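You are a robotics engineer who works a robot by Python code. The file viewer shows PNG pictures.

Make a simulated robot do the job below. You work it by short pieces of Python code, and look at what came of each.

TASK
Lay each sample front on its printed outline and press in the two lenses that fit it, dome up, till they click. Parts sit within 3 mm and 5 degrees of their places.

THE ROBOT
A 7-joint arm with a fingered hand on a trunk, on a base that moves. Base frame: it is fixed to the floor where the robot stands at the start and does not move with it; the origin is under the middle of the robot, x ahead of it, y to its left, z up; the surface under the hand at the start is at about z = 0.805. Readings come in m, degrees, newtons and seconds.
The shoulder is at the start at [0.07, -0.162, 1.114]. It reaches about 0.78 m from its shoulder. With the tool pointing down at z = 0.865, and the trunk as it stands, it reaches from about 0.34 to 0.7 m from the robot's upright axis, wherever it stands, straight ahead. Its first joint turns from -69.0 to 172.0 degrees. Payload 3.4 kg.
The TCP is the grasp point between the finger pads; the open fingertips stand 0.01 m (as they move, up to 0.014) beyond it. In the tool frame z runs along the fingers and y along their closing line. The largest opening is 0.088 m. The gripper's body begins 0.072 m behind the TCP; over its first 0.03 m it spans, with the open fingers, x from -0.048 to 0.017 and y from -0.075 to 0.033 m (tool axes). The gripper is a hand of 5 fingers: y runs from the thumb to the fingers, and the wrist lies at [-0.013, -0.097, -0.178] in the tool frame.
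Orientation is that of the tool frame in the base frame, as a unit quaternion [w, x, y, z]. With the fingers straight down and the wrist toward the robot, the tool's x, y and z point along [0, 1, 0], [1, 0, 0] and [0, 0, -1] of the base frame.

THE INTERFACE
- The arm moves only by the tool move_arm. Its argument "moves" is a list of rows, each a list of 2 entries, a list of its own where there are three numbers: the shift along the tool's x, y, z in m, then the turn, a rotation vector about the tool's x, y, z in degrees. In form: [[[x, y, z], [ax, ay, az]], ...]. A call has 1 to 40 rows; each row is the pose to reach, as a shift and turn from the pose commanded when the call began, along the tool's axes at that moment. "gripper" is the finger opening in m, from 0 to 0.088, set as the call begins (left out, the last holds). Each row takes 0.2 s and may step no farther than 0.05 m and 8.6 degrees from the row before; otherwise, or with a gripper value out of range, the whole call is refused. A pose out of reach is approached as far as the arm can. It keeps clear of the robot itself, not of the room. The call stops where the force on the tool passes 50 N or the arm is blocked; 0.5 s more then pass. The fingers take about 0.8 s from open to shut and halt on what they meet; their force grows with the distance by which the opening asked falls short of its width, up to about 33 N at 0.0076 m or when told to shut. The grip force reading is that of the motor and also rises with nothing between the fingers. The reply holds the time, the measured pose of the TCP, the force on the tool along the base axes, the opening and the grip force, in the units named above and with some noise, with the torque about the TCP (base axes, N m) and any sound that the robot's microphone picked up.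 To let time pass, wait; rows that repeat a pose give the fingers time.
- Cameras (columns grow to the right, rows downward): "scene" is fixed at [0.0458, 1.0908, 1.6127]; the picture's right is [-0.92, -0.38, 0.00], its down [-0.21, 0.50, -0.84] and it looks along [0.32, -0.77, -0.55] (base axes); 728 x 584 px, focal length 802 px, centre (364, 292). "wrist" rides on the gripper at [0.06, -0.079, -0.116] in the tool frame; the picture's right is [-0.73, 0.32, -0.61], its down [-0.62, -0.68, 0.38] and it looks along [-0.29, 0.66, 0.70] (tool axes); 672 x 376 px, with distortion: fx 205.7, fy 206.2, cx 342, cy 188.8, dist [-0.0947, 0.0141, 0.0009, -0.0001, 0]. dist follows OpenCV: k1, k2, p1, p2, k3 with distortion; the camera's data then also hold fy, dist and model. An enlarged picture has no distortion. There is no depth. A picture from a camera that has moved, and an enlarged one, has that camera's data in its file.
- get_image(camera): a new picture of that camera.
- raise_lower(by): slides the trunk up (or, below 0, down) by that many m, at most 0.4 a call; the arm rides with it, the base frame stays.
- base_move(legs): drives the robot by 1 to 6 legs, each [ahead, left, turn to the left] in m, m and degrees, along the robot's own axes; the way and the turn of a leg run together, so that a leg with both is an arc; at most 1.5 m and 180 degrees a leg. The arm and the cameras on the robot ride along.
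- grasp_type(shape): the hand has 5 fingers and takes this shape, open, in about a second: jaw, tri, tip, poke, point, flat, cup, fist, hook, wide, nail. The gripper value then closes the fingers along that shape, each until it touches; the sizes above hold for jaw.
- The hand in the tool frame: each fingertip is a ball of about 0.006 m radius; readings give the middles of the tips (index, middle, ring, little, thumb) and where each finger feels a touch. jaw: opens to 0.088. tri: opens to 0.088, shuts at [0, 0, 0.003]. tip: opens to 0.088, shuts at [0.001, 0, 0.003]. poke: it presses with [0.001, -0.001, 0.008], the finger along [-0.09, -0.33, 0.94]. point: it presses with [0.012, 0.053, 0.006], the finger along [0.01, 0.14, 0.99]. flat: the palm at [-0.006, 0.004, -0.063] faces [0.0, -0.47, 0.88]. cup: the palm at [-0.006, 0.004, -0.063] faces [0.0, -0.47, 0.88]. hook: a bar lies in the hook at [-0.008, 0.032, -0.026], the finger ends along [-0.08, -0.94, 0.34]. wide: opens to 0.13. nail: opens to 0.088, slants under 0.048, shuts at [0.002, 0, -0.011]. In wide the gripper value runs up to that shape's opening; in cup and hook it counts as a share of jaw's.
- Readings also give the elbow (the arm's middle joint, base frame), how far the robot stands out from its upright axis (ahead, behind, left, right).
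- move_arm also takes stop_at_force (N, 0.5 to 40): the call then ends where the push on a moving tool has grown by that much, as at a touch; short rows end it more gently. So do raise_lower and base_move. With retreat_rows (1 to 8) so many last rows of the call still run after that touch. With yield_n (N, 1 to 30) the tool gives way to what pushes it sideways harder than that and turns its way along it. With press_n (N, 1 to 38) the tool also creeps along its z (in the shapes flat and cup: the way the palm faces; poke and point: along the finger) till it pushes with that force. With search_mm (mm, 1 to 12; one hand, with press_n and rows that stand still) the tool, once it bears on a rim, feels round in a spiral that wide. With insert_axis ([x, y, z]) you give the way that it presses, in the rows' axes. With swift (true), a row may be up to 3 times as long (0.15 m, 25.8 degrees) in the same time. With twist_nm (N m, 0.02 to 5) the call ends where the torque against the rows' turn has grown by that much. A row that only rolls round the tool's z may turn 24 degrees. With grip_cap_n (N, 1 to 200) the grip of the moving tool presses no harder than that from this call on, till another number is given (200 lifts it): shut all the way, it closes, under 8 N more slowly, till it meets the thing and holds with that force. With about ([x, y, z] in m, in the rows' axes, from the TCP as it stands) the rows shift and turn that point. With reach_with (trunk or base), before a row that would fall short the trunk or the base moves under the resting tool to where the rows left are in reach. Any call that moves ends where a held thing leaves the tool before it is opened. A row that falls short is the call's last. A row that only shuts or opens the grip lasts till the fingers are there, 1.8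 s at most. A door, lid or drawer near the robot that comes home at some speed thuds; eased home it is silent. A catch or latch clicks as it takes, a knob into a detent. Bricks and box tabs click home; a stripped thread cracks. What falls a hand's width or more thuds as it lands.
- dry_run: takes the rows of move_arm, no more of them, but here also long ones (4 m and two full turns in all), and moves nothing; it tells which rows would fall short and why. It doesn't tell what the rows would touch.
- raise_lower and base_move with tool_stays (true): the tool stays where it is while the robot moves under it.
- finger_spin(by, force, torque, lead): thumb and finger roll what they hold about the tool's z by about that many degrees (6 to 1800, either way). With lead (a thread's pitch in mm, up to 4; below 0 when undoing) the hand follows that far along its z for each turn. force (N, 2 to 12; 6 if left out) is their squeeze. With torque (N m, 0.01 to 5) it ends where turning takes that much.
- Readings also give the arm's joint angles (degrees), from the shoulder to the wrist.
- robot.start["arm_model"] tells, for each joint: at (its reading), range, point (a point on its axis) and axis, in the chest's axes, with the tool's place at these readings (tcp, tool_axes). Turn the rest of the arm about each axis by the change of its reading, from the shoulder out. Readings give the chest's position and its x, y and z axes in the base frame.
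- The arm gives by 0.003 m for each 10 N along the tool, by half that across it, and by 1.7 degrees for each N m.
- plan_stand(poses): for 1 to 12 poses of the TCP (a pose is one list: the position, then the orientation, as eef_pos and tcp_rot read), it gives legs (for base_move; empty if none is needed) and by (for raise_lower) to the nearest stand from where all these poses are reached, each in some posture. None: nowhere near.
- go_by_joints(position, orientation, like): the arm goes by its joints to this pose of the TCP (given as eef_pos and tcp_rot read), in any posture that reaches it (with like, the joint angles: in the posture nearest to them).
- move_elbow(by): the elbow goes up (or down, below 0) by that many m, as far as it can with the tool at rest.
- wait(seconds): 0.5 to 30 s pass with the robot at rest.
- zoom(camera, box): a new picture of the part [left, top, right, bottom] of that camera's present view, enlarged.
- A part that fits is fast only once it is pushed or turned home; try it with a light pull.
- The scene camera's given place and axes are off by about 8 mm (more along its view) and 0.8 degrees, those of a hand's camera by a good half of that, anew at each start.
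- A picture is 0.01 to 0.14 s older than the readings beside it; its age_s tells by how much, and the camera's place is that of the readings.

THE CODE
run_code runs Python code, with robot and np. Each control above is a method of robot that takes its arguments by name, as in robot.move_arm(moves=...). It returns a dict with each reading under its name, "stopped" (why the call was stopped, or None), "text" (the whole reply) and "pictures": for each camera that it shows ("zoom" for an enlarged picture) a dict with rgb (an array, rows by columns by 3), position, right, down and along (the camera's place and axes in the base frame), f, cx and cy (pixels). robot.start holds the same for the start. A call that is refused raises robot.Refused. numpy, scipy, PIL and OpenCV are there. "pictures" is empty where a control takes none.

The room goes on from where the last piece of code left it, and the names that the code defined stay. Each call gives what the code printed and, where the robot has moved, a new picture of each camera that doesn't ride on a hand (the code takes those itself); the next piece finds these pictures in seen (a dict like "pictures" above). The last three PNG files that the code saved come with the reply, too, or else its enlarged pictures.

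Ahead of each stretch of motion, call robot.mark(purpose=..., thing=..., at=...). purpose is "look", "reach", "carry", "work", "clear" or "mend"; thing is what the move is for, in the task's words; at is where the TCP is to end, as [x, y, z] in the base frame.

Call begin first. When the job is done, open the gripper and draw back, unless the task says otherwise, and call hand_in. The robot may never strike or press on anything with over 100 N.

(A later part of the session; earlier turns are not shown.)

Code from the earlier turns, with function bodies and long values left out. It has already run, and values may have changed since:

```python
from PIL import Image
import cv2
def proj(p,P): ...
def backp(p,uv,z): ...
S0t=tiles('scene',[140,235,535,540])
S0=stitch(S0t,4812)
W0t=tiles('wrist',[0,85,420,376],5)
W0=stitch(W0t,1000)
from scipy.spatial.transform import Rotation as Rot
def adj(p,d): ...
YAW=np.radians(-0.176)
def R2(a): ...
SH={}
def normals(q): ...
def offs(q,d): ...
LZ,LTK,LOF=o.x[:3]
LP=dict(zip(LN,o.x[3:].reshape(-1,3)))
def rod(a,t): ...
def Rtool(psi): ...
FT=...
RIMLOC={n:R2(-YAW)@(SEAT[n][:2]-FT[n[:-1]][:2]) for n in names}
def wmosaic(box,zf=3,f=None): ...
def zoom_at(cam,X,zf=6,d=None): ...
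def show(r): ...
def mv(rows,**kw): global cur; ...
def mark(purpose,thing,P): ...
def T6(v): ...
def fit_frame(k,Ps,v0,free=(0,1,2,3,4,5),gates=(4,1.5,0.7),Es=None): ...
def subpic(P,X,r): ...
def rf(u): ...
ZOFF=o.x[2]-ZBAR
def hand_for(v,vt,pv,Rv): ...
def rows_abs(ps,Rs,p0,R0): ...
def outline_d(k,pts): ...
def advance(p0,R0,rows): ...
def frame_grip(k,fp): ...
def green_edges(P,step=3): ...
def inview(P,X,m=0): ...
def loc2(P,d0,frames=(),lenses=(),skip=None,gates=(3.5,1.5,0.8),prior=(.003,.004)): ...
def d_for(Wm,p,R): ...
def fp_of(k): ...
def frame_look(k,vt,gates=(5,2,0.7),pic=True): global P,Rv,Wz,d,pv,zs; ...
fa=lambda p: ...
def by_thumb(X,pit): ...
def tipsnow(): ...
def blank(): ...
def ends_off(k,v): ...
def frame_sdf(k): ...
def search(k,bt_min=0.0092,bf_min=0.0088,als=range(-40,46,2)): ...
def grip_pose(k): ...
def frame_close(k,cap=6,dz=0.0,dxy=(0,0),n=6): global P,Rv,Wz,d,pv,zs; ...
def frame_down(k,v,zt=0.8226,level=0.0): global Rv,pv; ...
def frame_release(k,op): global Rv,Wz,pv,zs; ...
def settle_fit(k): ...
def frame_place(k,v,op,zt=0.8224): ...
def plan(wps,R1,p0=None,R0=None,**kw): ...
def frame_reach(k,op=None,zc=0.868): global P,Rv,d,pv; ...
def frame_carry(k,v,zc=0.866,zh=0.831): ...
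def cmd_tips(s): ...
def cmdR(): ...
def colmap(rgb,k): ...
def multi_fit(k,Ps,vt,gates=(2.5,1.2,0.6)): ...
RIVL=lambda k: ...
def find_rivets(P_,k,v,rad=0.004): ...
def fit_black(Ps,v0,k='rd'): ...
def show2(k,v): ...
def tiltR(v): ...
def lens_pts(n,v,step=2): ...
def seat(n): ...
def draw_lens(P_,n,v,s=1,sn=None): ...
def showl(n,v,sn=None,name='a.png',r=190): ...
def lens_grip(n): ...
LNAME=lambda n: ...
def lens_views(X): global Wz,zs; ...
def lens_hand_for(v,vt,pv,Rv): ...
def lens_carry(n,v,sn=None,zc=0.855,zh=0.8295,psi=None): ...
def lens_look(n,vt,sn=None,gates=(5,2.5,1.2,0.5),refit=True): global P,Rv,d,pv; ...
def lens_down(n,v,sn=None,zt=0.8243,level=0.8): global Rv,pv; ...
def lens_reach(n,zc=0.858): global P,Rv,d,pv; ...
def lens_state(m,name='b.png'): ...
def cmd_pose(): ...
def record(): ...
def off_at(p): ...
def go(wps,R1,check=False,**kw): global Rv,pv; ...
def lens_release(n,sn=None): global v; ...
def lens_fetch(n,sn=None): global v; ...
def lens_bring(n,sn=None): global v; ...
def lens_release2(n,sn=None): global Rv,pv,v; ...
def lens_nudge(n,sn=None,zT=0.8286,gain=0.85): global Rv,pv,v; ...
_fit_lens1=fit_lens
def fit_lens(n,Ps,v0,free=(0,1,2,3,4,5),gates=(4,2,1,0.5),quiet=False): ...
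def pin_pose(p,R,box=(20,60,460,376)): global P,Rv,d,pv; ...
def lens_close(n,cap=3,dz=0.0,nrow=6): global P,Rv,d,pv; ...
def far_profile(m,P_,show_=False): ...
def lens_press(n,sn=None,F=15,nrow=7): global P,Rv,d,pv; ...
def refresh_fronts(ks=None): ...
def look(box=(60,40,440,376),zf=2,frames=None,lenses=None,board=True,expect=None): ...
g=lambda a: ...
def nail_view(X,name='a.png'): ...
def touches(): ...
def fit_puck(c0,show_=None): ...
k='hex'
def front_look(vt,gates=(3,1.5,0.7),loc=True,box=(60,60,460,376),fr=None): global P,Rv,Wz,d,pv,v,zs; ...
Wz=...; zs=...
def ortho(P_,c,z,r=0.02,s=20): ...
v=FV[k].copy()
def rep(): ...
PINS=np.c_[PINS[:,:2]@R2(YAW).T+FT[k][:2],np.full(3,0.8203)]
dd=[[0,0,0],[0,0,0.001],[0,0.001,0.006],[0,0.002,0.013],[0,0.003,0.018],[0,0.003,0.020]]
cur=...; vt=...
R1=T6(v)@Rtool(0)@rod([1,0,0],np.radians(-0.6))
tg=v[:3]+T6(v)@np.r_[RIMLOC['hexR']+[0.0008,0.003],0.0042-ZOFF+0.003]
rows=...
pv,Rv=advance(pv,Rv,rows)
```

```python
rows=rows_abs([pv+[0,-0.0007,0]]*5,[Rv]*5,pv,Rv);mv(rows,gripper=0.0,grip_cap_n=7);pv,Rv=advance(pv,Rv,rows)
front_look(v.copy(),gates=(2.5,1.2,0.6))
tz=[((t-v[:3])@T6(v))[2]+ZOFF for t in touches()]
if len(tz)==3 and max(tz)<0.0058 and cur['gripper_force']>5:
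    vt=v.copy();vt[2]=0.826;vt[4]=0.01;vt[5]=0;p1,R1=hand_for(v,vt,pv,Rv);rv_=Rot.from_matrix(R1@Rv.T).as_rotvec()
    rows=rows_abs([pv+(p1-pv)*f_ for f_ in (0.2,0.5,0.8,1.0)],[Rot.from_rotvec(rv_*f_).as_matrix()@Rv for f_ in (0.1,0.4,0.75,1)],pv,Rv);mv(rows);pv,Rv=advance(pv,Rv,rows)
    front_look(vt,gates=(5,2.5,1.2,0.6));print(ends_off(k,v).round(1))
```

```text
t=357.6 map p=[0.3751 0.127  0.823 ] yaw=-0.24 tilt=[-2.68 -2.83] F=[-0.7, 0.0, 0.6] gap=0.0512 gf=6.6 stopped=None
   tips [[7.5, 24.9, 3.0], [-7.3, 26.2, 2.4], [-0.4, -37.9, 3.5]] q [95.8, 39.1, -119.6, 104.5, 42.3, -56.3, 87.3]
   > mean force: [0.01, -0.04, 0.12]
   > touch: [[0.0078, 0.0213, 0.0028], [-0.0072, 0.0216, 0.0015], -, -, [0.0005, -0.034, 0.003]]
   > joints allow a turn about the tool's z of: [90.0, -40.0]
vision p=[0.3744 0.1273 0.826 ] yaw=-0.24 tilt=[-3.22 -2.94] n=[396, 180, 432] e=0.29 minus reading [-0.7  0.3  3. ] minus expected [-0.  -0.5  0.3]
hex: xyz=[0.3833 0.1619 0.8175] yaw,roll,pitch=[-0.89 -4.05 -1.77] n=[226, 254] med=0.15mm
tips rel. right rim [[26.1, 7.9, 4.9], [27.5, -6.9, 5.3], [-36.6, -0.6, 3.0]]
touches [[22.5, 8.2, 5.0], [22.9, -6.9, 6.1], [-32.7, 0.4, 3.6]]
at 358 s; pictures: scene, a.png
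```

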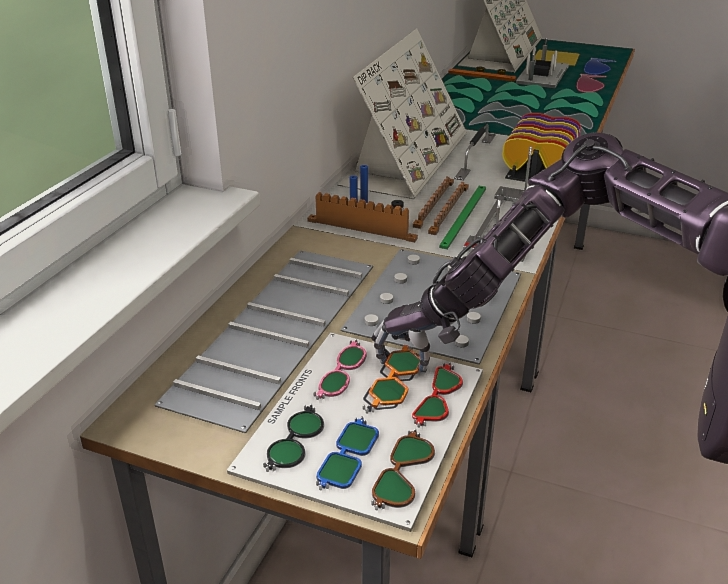

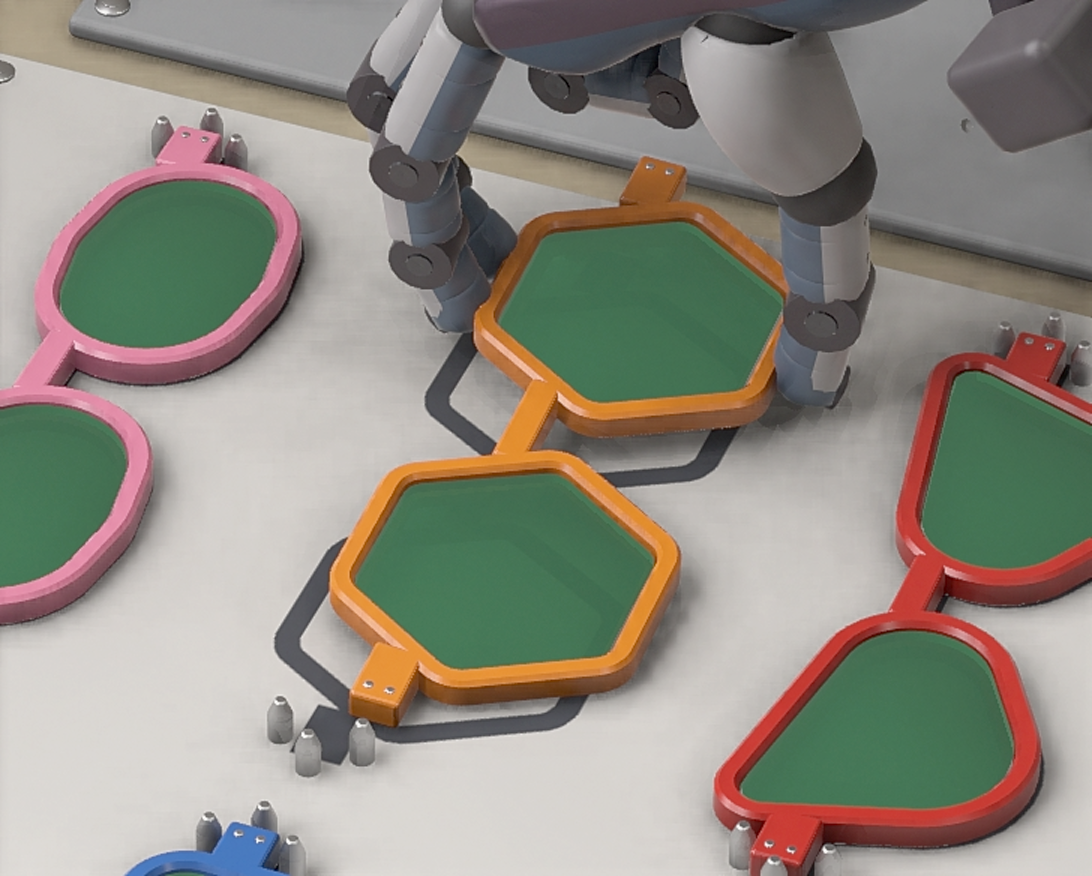

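```python
vt=v.copy();vt[0]-=0.005;vt[1]=0.1598;vt[3:]=[-0.004,-0.06,-0.039];front_look(vt,gates=(3,1.5,0.6))
tz=[((t-v[:3])@T6(v))[2]+ZOFF for t in touches()]
if len(tz)==3 and max(tz)<0.0062 and cur['gripper_force']>5:
    vt=v.copy();vt[2]=0.826;vt[4]=0.01;vt[5]=0;p1,R1=hand_for(v,vt,pv,Rv);rv_=Rot.from_matrix(R1@Rv.T).as_rotvec()
    rows=rows_abs([pv+(p1-pv)*f_ for f_ in (0.2,0.5,0.8,1.0)],[Rot.from_rotvec(rv_*f_).as_matrix()@Rv for f_ in (0.1,0.4,0.75,1)],pv,Rv);mv(rows);pv,Rv=advance(pv,Rv,rows)
    front_look(vt,gates=(5,2.5,1.2,0.6));print(ends_off(k,v).round(1))
```

```text
vision p=[0.3744 0.1273 0.826 ] yaw=-0.24 tilt=[-3.23 -2.94] n=[395, 185, 433] e=0.28 minus reading [-0.7  0.3  3. ] minus expected [0. 0. 0.]
hex: xyz=[0.3783 0.16   0.818 ] yaw,roll,pitch=[ 0.27 -3.62 -2.29] n=[514, 445] med=0.13mm
tips rel. right rim [[30.6, 9.5, 4.4], [31.7, -5.3, 4.9], [-32.3, 2.3, 3.1]]
touches [[27.0, 9.8, 4.6], [27.1, -5.2, 5.8], [-28.4, 3.1, 3.7]]
t=359.0 map p=[0.3758 0.1264 0.8278] yaw=-0.16 tilt=[ 1.13 -0.49] F=[-0.8, -0.4, -0.2] gap=0.0503 gf=7.0 stopped=None
   tips [[7.5, 24.9, 3.0], [-6.8, 26.0, 2.7], [1.1, -38.1, 1.9]] q [98.5, 40.2, -120.7, 103.7, 48.2, -51.7, 85.1]
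   > touch: [[0.0072, 0.0213, 0.0028], [-0.0065, 0.0207, 0.003], -, -, [0.0005, -0.0344, 0.002]]
   > joints allow a turn about the tool's z of: [100.0, -30.0]
vision p=[0.3746 0.1278 0.8314] yaw=-0.25 tilt=[ 0.73 -0.7 ] n=[418, 176, 494] e=0.28 minus reading [-1.2  1.4  3.5] minus expected [-0.1  0.9 -0.4]
hex: xyz=[0.3779 0.1607 0.8244] yaw,roll,pitch=[ 0.24 -1.45  0.18] n=[495, 475] med=0.09mm
tips rel. right rim [[30.8, 9.7, 4.8], [31.8, -4.7, 4.6], [-32.3, 3.8, 4.7]]
touches [[27.2, 9.4, 4.9], [26.5, -4.3, 4.2], [-28.6, 3.2, 4.6]]
[[-6.4 -9.8  9.6]
 [-5.3 -9.7 13.2]]
at 359 s; pictures: scene, a.png
```

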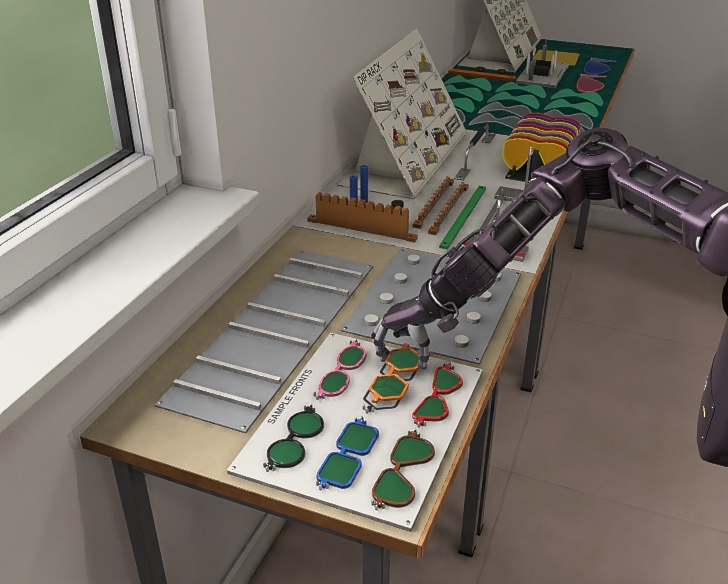

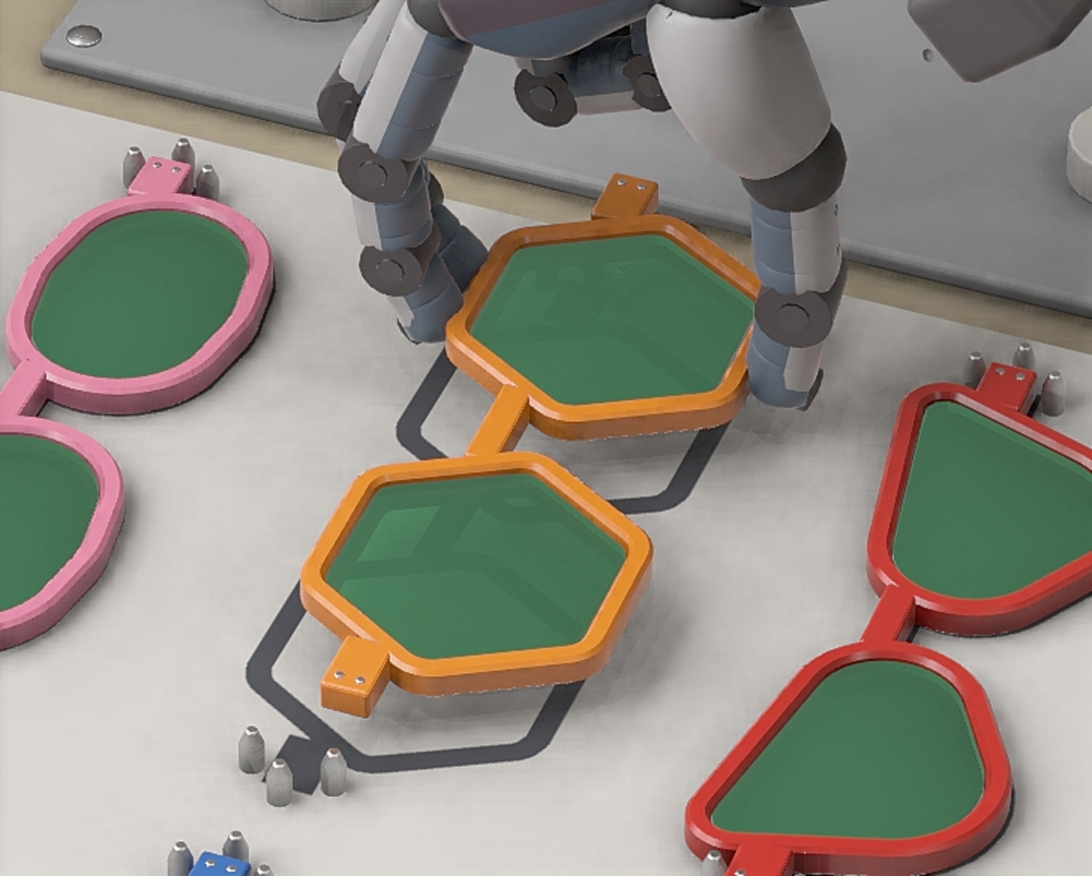

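```python
PK=np.array([[0.3842,0.0237],[0.3839,-0.0509]])
vt=np.r_[PK.mean(0)+[0.0093,0],0.8225,YAW,0.002,0];p1,R1=hand_for(v,vt,pv,Rv);print(p1)
mark('mend','orange sample front',np.r_[p1[:2],0.8185])
r=go([[pv[0],pv[1],0.837],[p1[0],p1[1],0.837],p1],R1,check=True,v0=0.004,acc=0.008,v1=0.003,rad=0.012,rot=(0.0,0.6))
front_look(vt,gates=(5,2.5,1.2,0.6))
def lens_in_front(m,Ps):
    c=v[:3]+T6(v)@np.r_[RIMLOC[m],-ZOFF];q=offs(SH[m],LOF);nn=normals(SH[m]);out=[]
    for P_ in Ps:
        E=green_edges(P_,2);cam=np.array(P_['position']);o=[]
        for i in range(0,len(q),4):
            u=c[:2]+q[i]-cam[:2];u/=np.linalg.norm(u);sg=np.sign(nn[i]@q[i])
            if sg*(nn[i]@u)<0.6: continue
            zz=np.arange(0.003,0.012,0.00005);uv=proj(P_,np.c_[np.tile(q[i],(len(zz),1)),zz]@T6(v).T+c)
            D=np.linalg.norm(uv[:,None]-E[None],axis=2).min(1);j=D.argmin()
            if D[j]<1.2: o.append(float(round(zz[j]*1000,1)))
        out.append(o)
    print(m,'edge top over the front\'s underside',[(round(float(np.median(o)),2) if o else None,o) for o in out])
for m in ('hexL','hexR'): lens_in_front(m,[zs,Wz])
```

```text
[ 0.3897059  -0.04666759  0.8285563 ]
t=361.3 map p=[ 0.3907 -0.0487  0.8262] yaw=-0.65 tilt=[ 2.43 -0.66] F=[-0.3, 0.0, -0.8] gap=0.0503 gf=7.3 stopped=None
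   tips [[7.5, 24.9, 3.0], [-6.8, 26.0, 2.7], [1.1, -38.1, 1.9]] q [98.0, 58.8, -122.0, 89.0, 66.6, -33.2, 48.5]
   > touch: [[0.0069, 0.0209, 0.003], [-0.0068, 0.0218, 0.004], -, -, [0.0001, -0.0343, 0.002]]
   > joints allow a turn about the tool's z of: [110.0, -10.0]
vision p=[ 0.3902 -0.0481  0.8283] yaw=-0.54 tilt=[ 2.31 -0.91] n=[0] e=0.00 minus reading [-0.5  0.6  2. ] minus expected [ 0.5 -1.4 -0.3]
hex: xyz=[ 0.394  -0.0148  0.8216] yaw,roll,pitch=[-0.31 -0.56 -0.62] n=[426, 503] med=0.13mm
tips rel. right rim [[30.8, 9.5, 4.9], [31.8, -4.8, 4.5], [-32.3, 3.3, 5.4]]
touches [[26.8, 8.9, 4.8], [27.6, -4.7, 3.2], [-28.5, 2.3, 5.2]]
hexL edge top over the front's underside [(4.8, [4.7, 4.8, 5.0, 5.0, 5.1, 4.9, 4.7, 4.9, 4.7, 4.8, 4.8, 4.8, 4.8, 4.7]), (5.6, [5.7, 4.4, 4.5, 5.8, 6.0, 4.6, 4.8, 5.8, 6.0, 5.6, 5.4, 5.4, 5.5, 5.6, 5.7, 5.8])]
hexR edge top over the front's underside [(4.8, [5.1, 4.8, 5.0, 4.7, 4.9, 4.6, 4.8, 5.0, 4.9, 4.9, 4.8, 4.8, 4.8]), (5.8, [5.9, 3.9, 5.8, 5.8, 5.5, 5.7, 6.0, 5.8, 5.7, 6.0, 5.9, 5.8])]
at 361 s; pictures: scene, a.png
```

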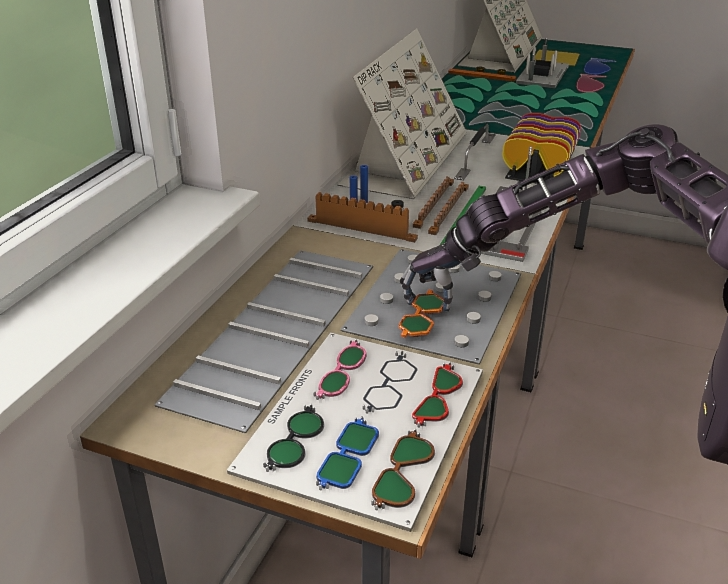

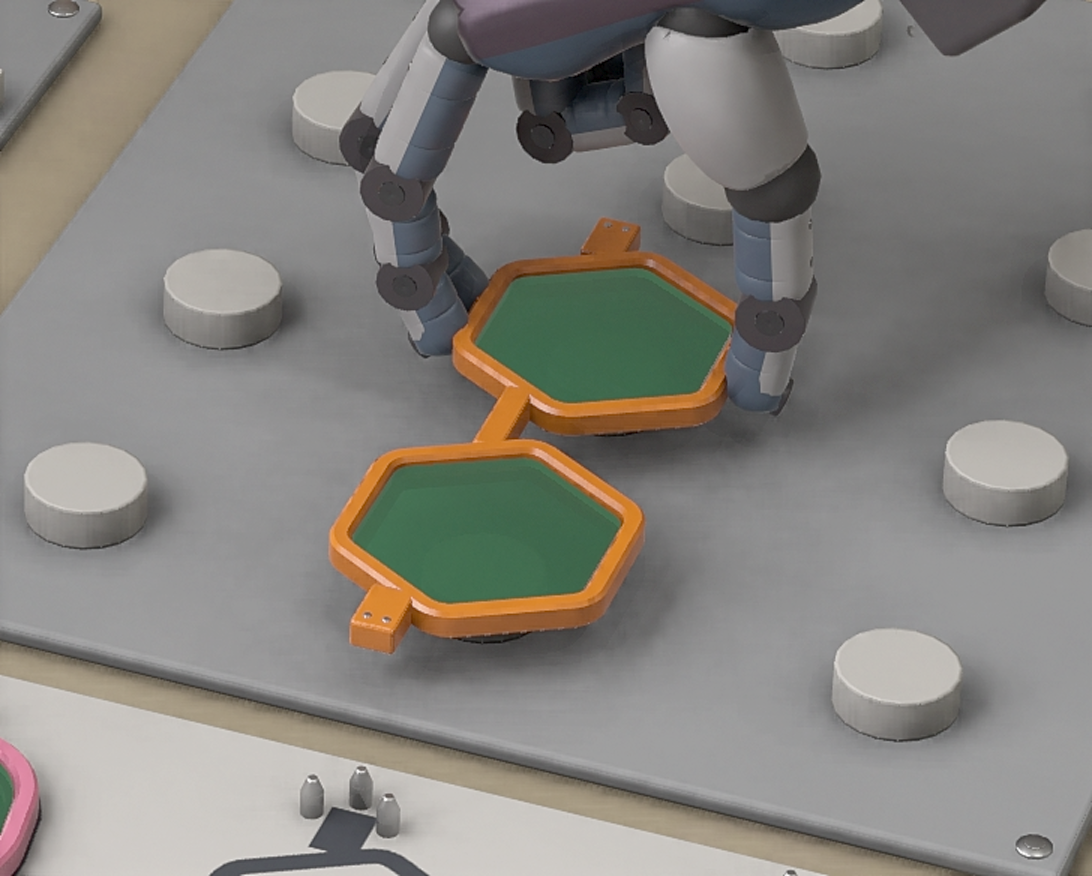

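```python
dd=[[-0.0003,0.0005,-0.0025],[-0.0006,0.001,-0.005],[-0.0006,0.001,-0.007],[-0.0006,0.001,-0.0083],[-0.0006,0.001,-0.009]]
rows=rows_abs([pv+a for a in dd],[Rv]*len(dd),pv,Rv);mv(rows,stop_at_force=3);pv,Rv=advance(pv,Rv,rows)
vt=v.copy();vt[:3]+=dd[-1];front_look(vt,gates=(4,2,1.2,0.6),loc=False)
for m in ('hexL','hexR'): lens_in_front(m,[zs,Wz])
Image.fromarray(g(Wz['rgb'])).save('b.png')
```

```text
t=362.5 map p=[ 0.391  -0.0476  0.8176] yaw=-0.65 tilt=[ 2.43 -0.66] F=[0.2, -0.5, 0.0] gap=0.0503 gf=7.6 stopped=None
   tips [[7.5, 24.9, 3.0], [-6.8, 26.0, 2.7], [1.1, -38.1, 1.9]] q [96.6, 58.5, -121.8, 88.6, 64.9, -32.4, 49.9]
   > touch: [[0.0069, 0.0206, 0.0027], [-0.0073, 0.0212, 0.0032], -, -, [0.0002, -0.0337, 0.0024]]
   > joints allow a turn about the tool's z of: [110.0, -10.0]
hex: xyz=[ 0.3933 -0.0138  0.8132] yaw,roll,pitch=[-0.27  0.37 -0.42] n=[420, 473] med=0.11mm
tips rel. right rim [[30.8, 9.6, 4.8], [31.8, -4.7, 4.6], [-32.2, 3.4, 5.1]]
touches [[26.5, 9.0, 5.0], [27.0, -5.2, 4.0], [-27.9, 2.5, 4.6]]
hexL edge top over the front's underside [(7.25, [7.6, 7.7, 7.5, 7.5, 7.7, 7.7, 7.2, 7.3, 7.1, 7.2, 7.2, 7.1, 7.1, 7.0]), (7.8, [6.7, 9.1, 8.6, 8.1, 7.9, 7.8, 7.8, 7.8, 6.8])]
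hexR edge top over the front's underside [(7.6, [7.9, 7.9, 7.6, 8.0, 7.8, 7.6, 7.6, 7.5, 7.5, 7.4, 7.4, 7.3, 7.3]), (8.25, [8.1, 4.2, 8.0, 8.6, 8.6, 8.2, 8.4, 8.2, 8.3, 8.3, 8.4, 8.1])]
at 363 s; pictures: scene, a.png, b.png
```

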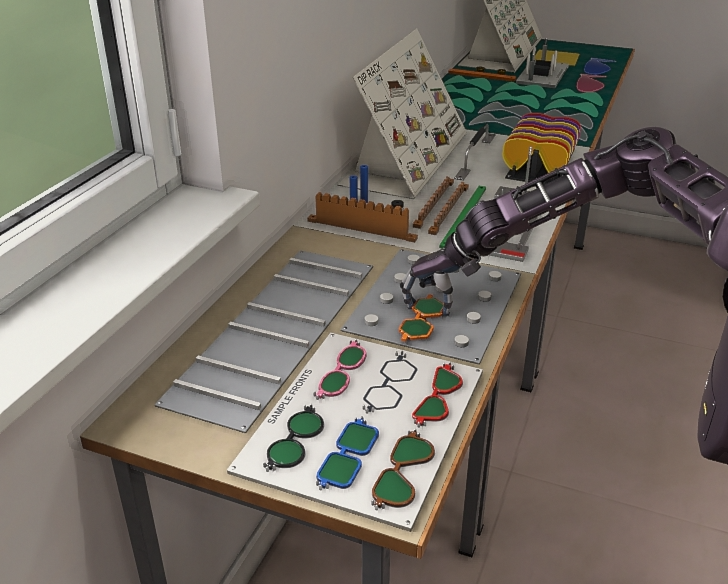

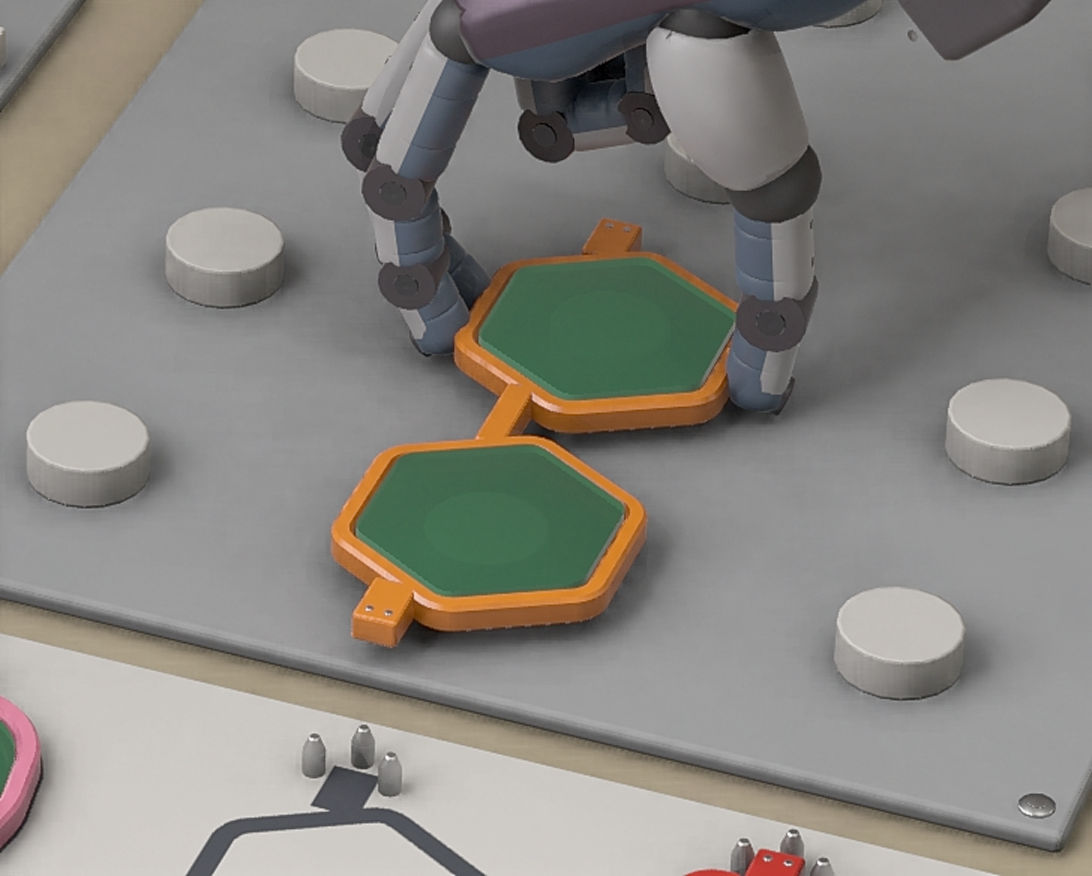

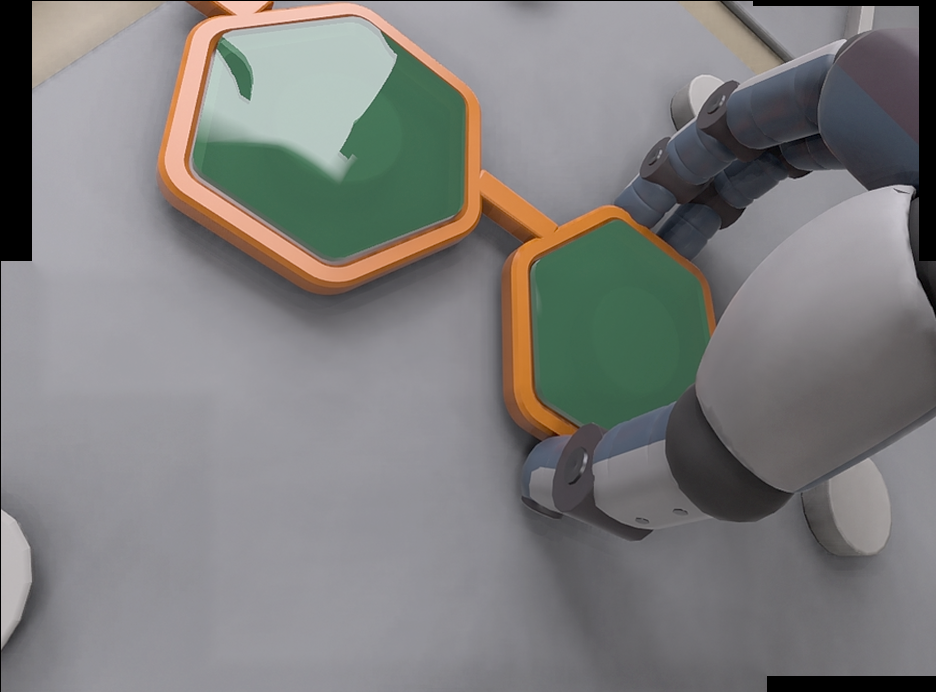

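```python
dd=[[0,0,z_] for z_ in (0.0006,0.0012,0.0018,0.0025,0.0035,0.005)]
rows=rows_abs([pv+a for a in dd],[Rv]*len(dd),pv,Rv);mv(rows);pv,Rv=advance(pv,Rv,rows)
vt=v.copy();vt[:3]+=dd[-1];front_look(vt,gates=(4,2,1.2,0.6),loc=False)
for m in ('hexL','hexR'): lens_in_front(m,[zs,Wz])
Image.fromarray(g(Wz['rgb'])).save('b.png')
```

```text
t=364.1 map p=[ 0.3902 -0.0486  0.821 ] yaw=-0.65 tilt=[ 2.43 -0.82] F=[0.5, 0.2, -1.1] gap=0.0503 gf=7.5 stopped=None
   tips [[7.5, 24.9, 3.0], [-6.8, 26.0, 2.7], [1.1, -38.1, 1.9]] q [97.3, 58.9, -121.7, 89.2, 65.5, -33.1, 49.3]
   > touch: [[0.0066, 0.021, 0.0024], [-0.0065, 0.0213, 0.0033], -, -, [0.0004, -0.0347, 0.0019]]
   > joints allow a turn about the tool's z of: [110.0, -10.0]
hex: xyz=[ 0.393  -0.0141  0.8181] yaw,roll,pitch=[-0.3  -0.62 -0.69] n=[411, 477] med=0.16mm
tips rel. right rim [[31.2, 9.8, 4.3], [32.2, -4.5, 3.9], [-31.8, 3.6, 4.9]]
touches [[27.3, 8.9, 4.9], [27.5, -4.2, 3.3], [-28.4, 2.9, 4.9]]
hexL edge top over the front's underside [(4.7, [4.7, 4.9, 4.9, 4.9, 5.2, 4.7, 4.6, 4.6, 4.5, 4.5, 4.7, 4.8, 4.6, 4.8]), (5.4, [5.7, 6.0, 6.2, 4.9, 6.1, 4.8, 4.9, 4.9, 5.4, 4.9, 5.4, 5.4, 5.4, 5.5, 5.6, 5.6])]
hexR edge top over the front's underside [(4.8, [5.0, 5.1, 4.8, 5.0, 4.9, 4.8, 4.8, 4.7, 4.7, 4.6, 4.6, 4.6, 4.5]), (5.6, [6.0, 3.0, 5.1, 5.1, 5.2, 5.0, 5.6, 5.6, 5.9, 6.0, 5.8, 5.8])]
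at 364 s; pictures: scene, a.png, b.png
```

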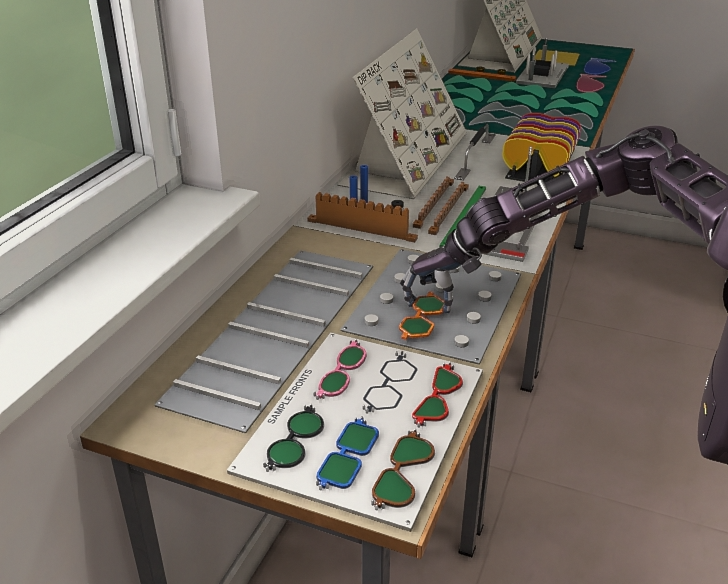

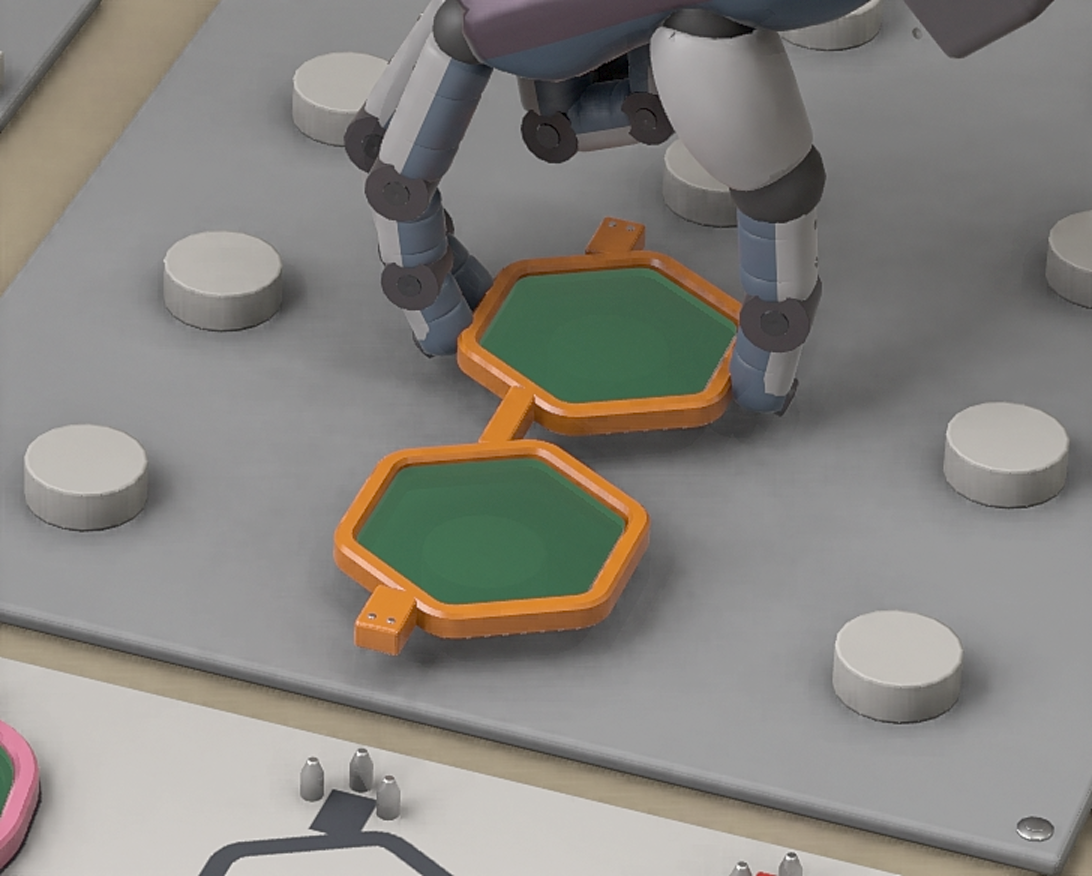

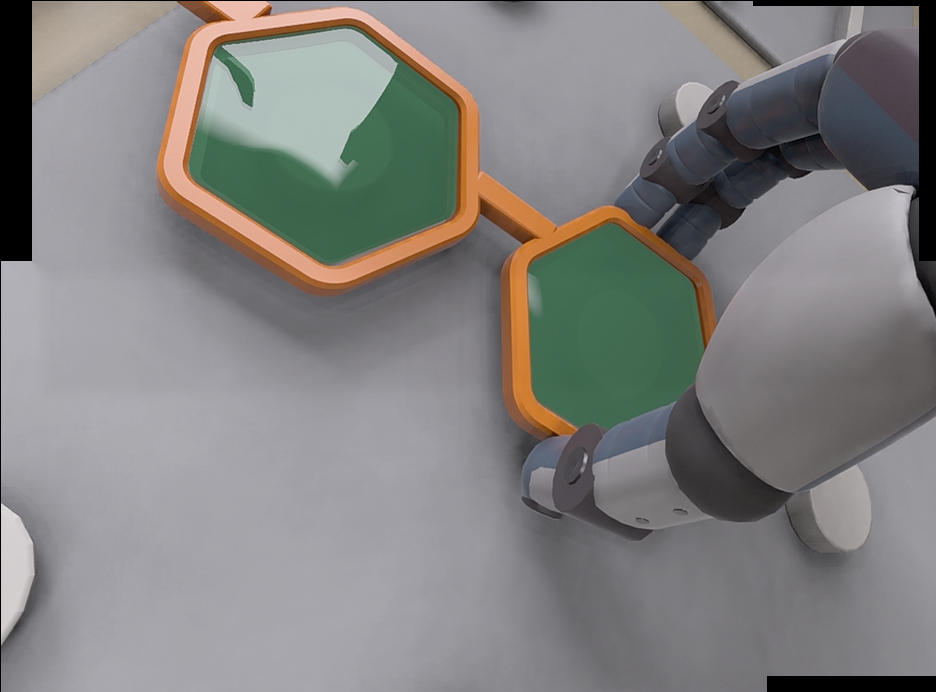

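```python
dd=[[0,0,-z_] for z_ in (0.0025,0.0045,0.0055)]
rows=rows_abs([pv+a for a in dd],[Rv]*len(dd),pv,Rv);mv(rows,stop_at_force=3);pv,Rv=advance(pv,Rv,rows)
cL=v[:2]+R2(v[3])@RIMLOC['hexL'];mark('mend','left hexagonal lens',np.r_[cL,0.8134])
R1=Rtool(YAW)
ps_=[pv,pv+[0,0,0.001],pv+[0,0,0.007],pv+[-0.001,0.004,0.015],pv+[-0.002,0.016,0.020],np.r_[cL+[0,-0.032],0.840],np.r_[cL+[0,-0.012],0.840],np.r_[cL+[0,-0.002],0.8395],np.r_[cL+[0,-0.0005],0.839]]
rows=rows_abs(ps_,[Rv,Rv,Rv]+[Rot.from_rotvec(Rot.from_matrix(R1@Rv.T).as_rotvec()*f_).as_matrix()@Rv for f_ in (0.2,0.5,0.8,1,1,1)],pv,Rv);mv(rows,gripper=0.066);pv,Rv=advance(pv,Rv,rows)
if not cur['stopped']:
    cur=robot.grasp_type(shape='nail');show(cur)
    vt=v.copy();vt[2]=0.8089+ZOFF;vt[4:]=0
    P,d,pv,Rv=look(box=(20,40,460,376),expect=(pv,Rv),frames=['cat','ov','sq'])
    ZT=[zoom_at('scene',np.r_[c_,0.816]) for c_ in PK];Wz=adj(wmosaic([220,160,440,345],3.2),d)
    VF,E=fit_frame(k,ZT,vt,free=(0,1,3),gates=(3,1.5,0.7))
    for m,z_ in zip(('hexL','hexR'),ZT):
        u=fit_lens(m,[z_],np.r_[VF[:2]+R2(VF[3])@RIMLOC[m],LZ,VF[3],0,0],free=(0,1,3),gates=(3,1.5,0.6));LP[m]=np.r_[u[:2],u[3]]
    Image.fromarray(g(cv2.resize(ZT[0]['rgb'],None,fx=1.5,fy=1.5,interpolation=cv2.INTER_CUBIC))).save('a.png');Image.fromarray(g(Wz['rgb'])).save('b.png')
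```

```text
t=365.0 map p=[ 0.3906 -0.0472  0.8162] yaw=-0.65 tilt=[ 2.26 -0.82] F=[0.8, 0.0, 0.5] gap=0.0501 gf=6.5 stopped=None
   tips [[7.2, 25.1, 2.4], [-8.1, 26.1, 2.9], [1.1, -38.1, 1.9]] q [96.3, 58.5, -121.5, 88.6, 64.8, -32.5, 49.9]
   > touch: [[0.008, 0.0208, 0.003], [-0.0082, 0.0213, 0.0025], -, -, [-0.0003, -0.0343, 0.0018]]
   > joints allow a turn about the tool's z of: [110.0, -10.0]
t=368.3 map p=[0.3856 0.0211 0.836 ] yaw=-0.49 tilt=[0. 0.] F=[0.7, 0.1, 0.4] gap=0.0654 gf=0.0 stopped=None
   tips [[7.0, 38.3, 3.2], [-8.3, 39.6, 2.6], [0.1, -39.9, 2.2]] q [101.3, 52.7, -122.5, 98.3, 56.9, -43.4, 65.2]
   > joints allow a turn about the tool's z of: [100.0, -20.0]
t=369.2 map p=[0.3856 0.0211 0.8359] yaw=-0.49 tilt=[0. 0.] F=[-0.1, 0.3, 0.1] gap=0.0798 gf=0.2 stopped=None
   tips [[0.5, 45.2, 2.9], [-8.0, -3.3, -35.5], [0.6, -49.8, 0.8]] q [101.3, 52.7, -122.5, 98.3, 56.9, -43.3, 65.2]
vision p=[0.3834 0.0226 0.8396] yaw=-0.68 tilt=[-0.29  0.07] n=[240, 120] e=0.21 minus reading [-2.2  1.5  3.7] minus expected [-0.4  1.9  0.6]
hex: xyz=[ 0.3958 -0.0115  0.8099] yaw,roll,pitch=[2.53 0.   0.  ] n=[274, 282] med=0.08mm
lens hexL: xyz=[0.3834 0.0235 0.82  ] yaw,tilt=[-0.9  0.   0. ] score=154 (first 145, shift [-0.4  1.3  1. ])
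lens hexR: xyz=[ 0.3836 -0.0483  0.819 ] yaw,tilt=[-0.6  0.   0. ] score=65 (first 65, shift [0. 0. 0.])
at 369 s; pictures: scene, a.png, b.png
```

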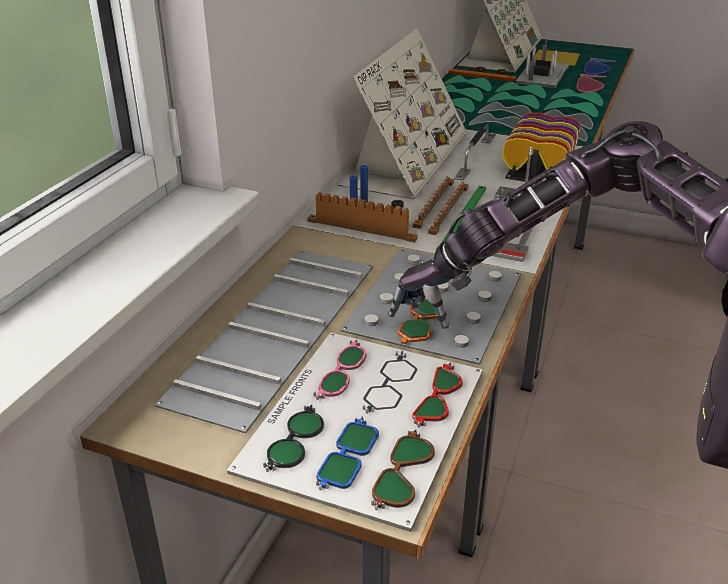

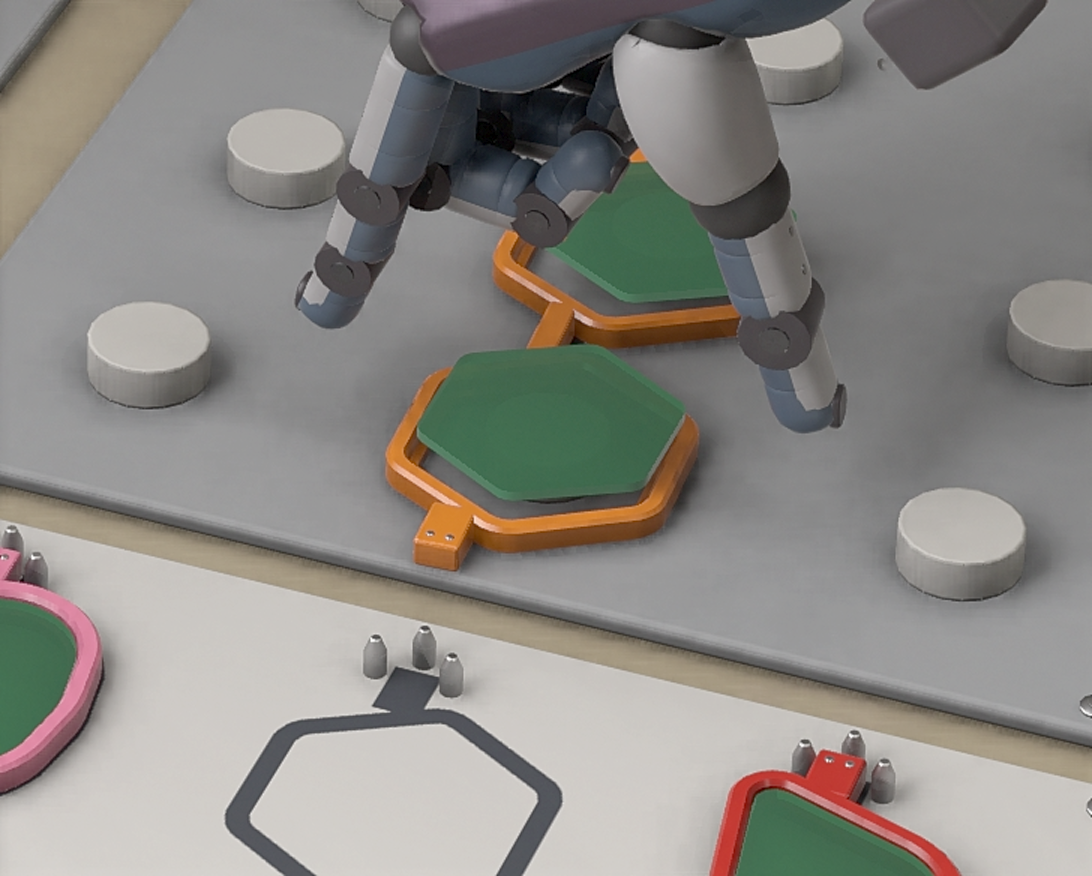

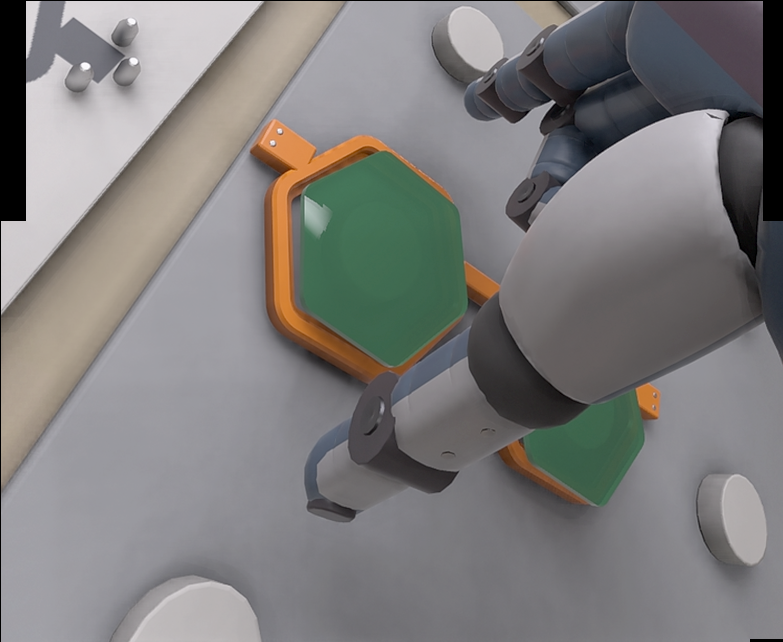

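```python
for m,z_ in zip(('hexL','hexR'),ZT):
    u=_fit_lens1(m,[z_],np.r_[LP[m][:2],LZ,LP[m][2],0,0],free=(0,1,3),gates=(3,1.5,0.6));LP[m]=np.r_[u[:2],u[3]]
def facets(m,P_,u,zlo=None,zhi=None):
    E=green_edges(P_,1);cam=np.array(P_['position']);out=[]
    for a in range(0,360,60):
        nn=R2(u[2]+np.radians(a))@[1,0];tt=np.array([-nn[1],nn[0]]);far=nn@(u[:2]+nn*0.0228-cam[:2])>0
        z=LZ+(LTK/2 if far else -LTK/2);X=backp(P_,E,z)[:,:2]-u[:2];s=X@tt;r=X@nn
        ok=(np.abs(s)<0.009)&(np.abs(r-0.0228)<0.0009)
        out.append(float(np.median(r[ok])*1000) if ok.sum()>15 else np.nan)
    o=np.array(out);return o.round(2),(o[:3]+o[3:]).round(2)
for m in ('hexL','hexR'):
    zw=zoom_at('wrist',np.r_[LP[m][:2],LZ],zf=4.5,d=d);z_=zoom_at('scene',np.r_[LP[m][:2],LZ])
    for nm,P_ in (('wrist',zw),('scene',z_)):
        u=_fit_lens1(m,[P_],np.r_[LP[m][:2],LZ,LP[m][2],0,0],free=(0,1,3),gates=(3,1.5,0.6),quiet=True);print(m,nm,u[:2].round(4),*facets(m,P_,u[[0,1,3]]))
print('start pictures');print([type(a) for a in (S0,W0,S0t,W0t)])
blank()
```

```text
lens hexL: xyz=[0.3838 0.0222 0.819 ] yaw,tilt=[-0.9  0.   0. ] n=[207] med=0.11mm
lens hexR: xyz=[ 0.3836 -0.0483  0.819 ] yaw,tilt=[-0.6  0.   0. ] n=[73] med=0.04mm
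hexL wrist [0.3838 0.0226] [22.96 22.68 22.65 22.9  23.6  23.52] [45.86 46.28 46.17]
hexL scene [0.3838 0.0222] [22.94 22.8  22.85 22.85 22.92 22.87] [45.79 45.72 45.72]
hexR wrist [ 0.3831 -0.0499] [  nan   nan   nan 22.78 22.63 22.81] [nan nan nan]
hexR scene [ 0.3835 -0.0482] [  nan 22.66 22.69   nan   nan 22.94] [  nan   nan 45.63]
start pictures
[<class 'dict'>, <class 'dict'>, <class 'list'>, <class 'list'>]
at 369 s; pictures: n.png
```

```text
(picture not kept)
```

```python
def nail_reach(m,fromz=None):
    global pv,Rv,P,d,zs,Wz
    R1=Rtool(LP[m][2]);tg=np.r_[LP[m][:2]+R2(LP[m][2])@[0.0003,-0.0006],0.8175];mark('mend',LNAME(m),np.r_[tg[:2],0.8134])
    wps=[tg] if fromz is None else [[pv[0],pv[1],fromz],[tg[0],tg[1],fromz],tg]
    go(wps,R1,check=True,v0=0.003,acc=0.003 if fromz is None else 0.008,v1=0.002,rad=0.012,gripper=0.05)
    nail_look(m)
def nail_look(m,vt=None,fit=False):
    global pv,Rv,P,d,zs,Wz,v
    if not fit:
        P,d,pv,Rv=look(box=(20,40,460,376),expect=(pv,Rv),frames=['cat','ov'],lenses=[m]);v=np.r_[LP[m][:2],LZ,LP[m][2],0,0];lens_views(v[:3])
    else:
        pin_pose(pv,Rv);lens_views(vt[:3]);v=fit_lens(m,[zs,Wz],vt,gates=(4,2,1,0.5))
    T=pv+np.array(cur['fingertips'])@Rv.T
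    print('tips rel. lens mid',((T[[0,4]]-v[:3])@tiltR(v)*1000).round(1).tolist(),'touches',[((t-v[:3])@tiltR(v)*1000).round(1).tolist() for t in touches()])
    showl(m,v,name='b.png');nail_view(v[:3]+[0,0,0.002])
nail_reach('hexL')
```

```text
t=370.8 map p=[0.3852 0.0193 0.8144] yaw=-0.81 tilt=[-0.08  0.08] F=[-0.3, -0.6, -0.7] gap=0.0503 gf=0.0 stopped=None
   tips [[0.0, 31.9, -9.7], [-7.7, -3.5, -38.9], [-0.7, -31.4, -9.9]] q [97.9, 52.1, -122.1, 97.0, 53.6, -42.1, 67.7]
   > joints allow a turn about the tool's z of: [100.0, -20.0]
vision p=[0.3841 0.0213 0.8171] yaw=-0.73 tilt=[ 0.17 -0.14] n=[194, 90, 0] e=0.28 minus reading [-1.1  2.   2.7] minus expected [ 0.  -0.2 -0.4]
tips rel. lens mid [[32.2, -0.7, 7.9], [-31.1, -1.7, 8.0]] touches []
at 371 s; pictures: scene, b.png, a.png
```

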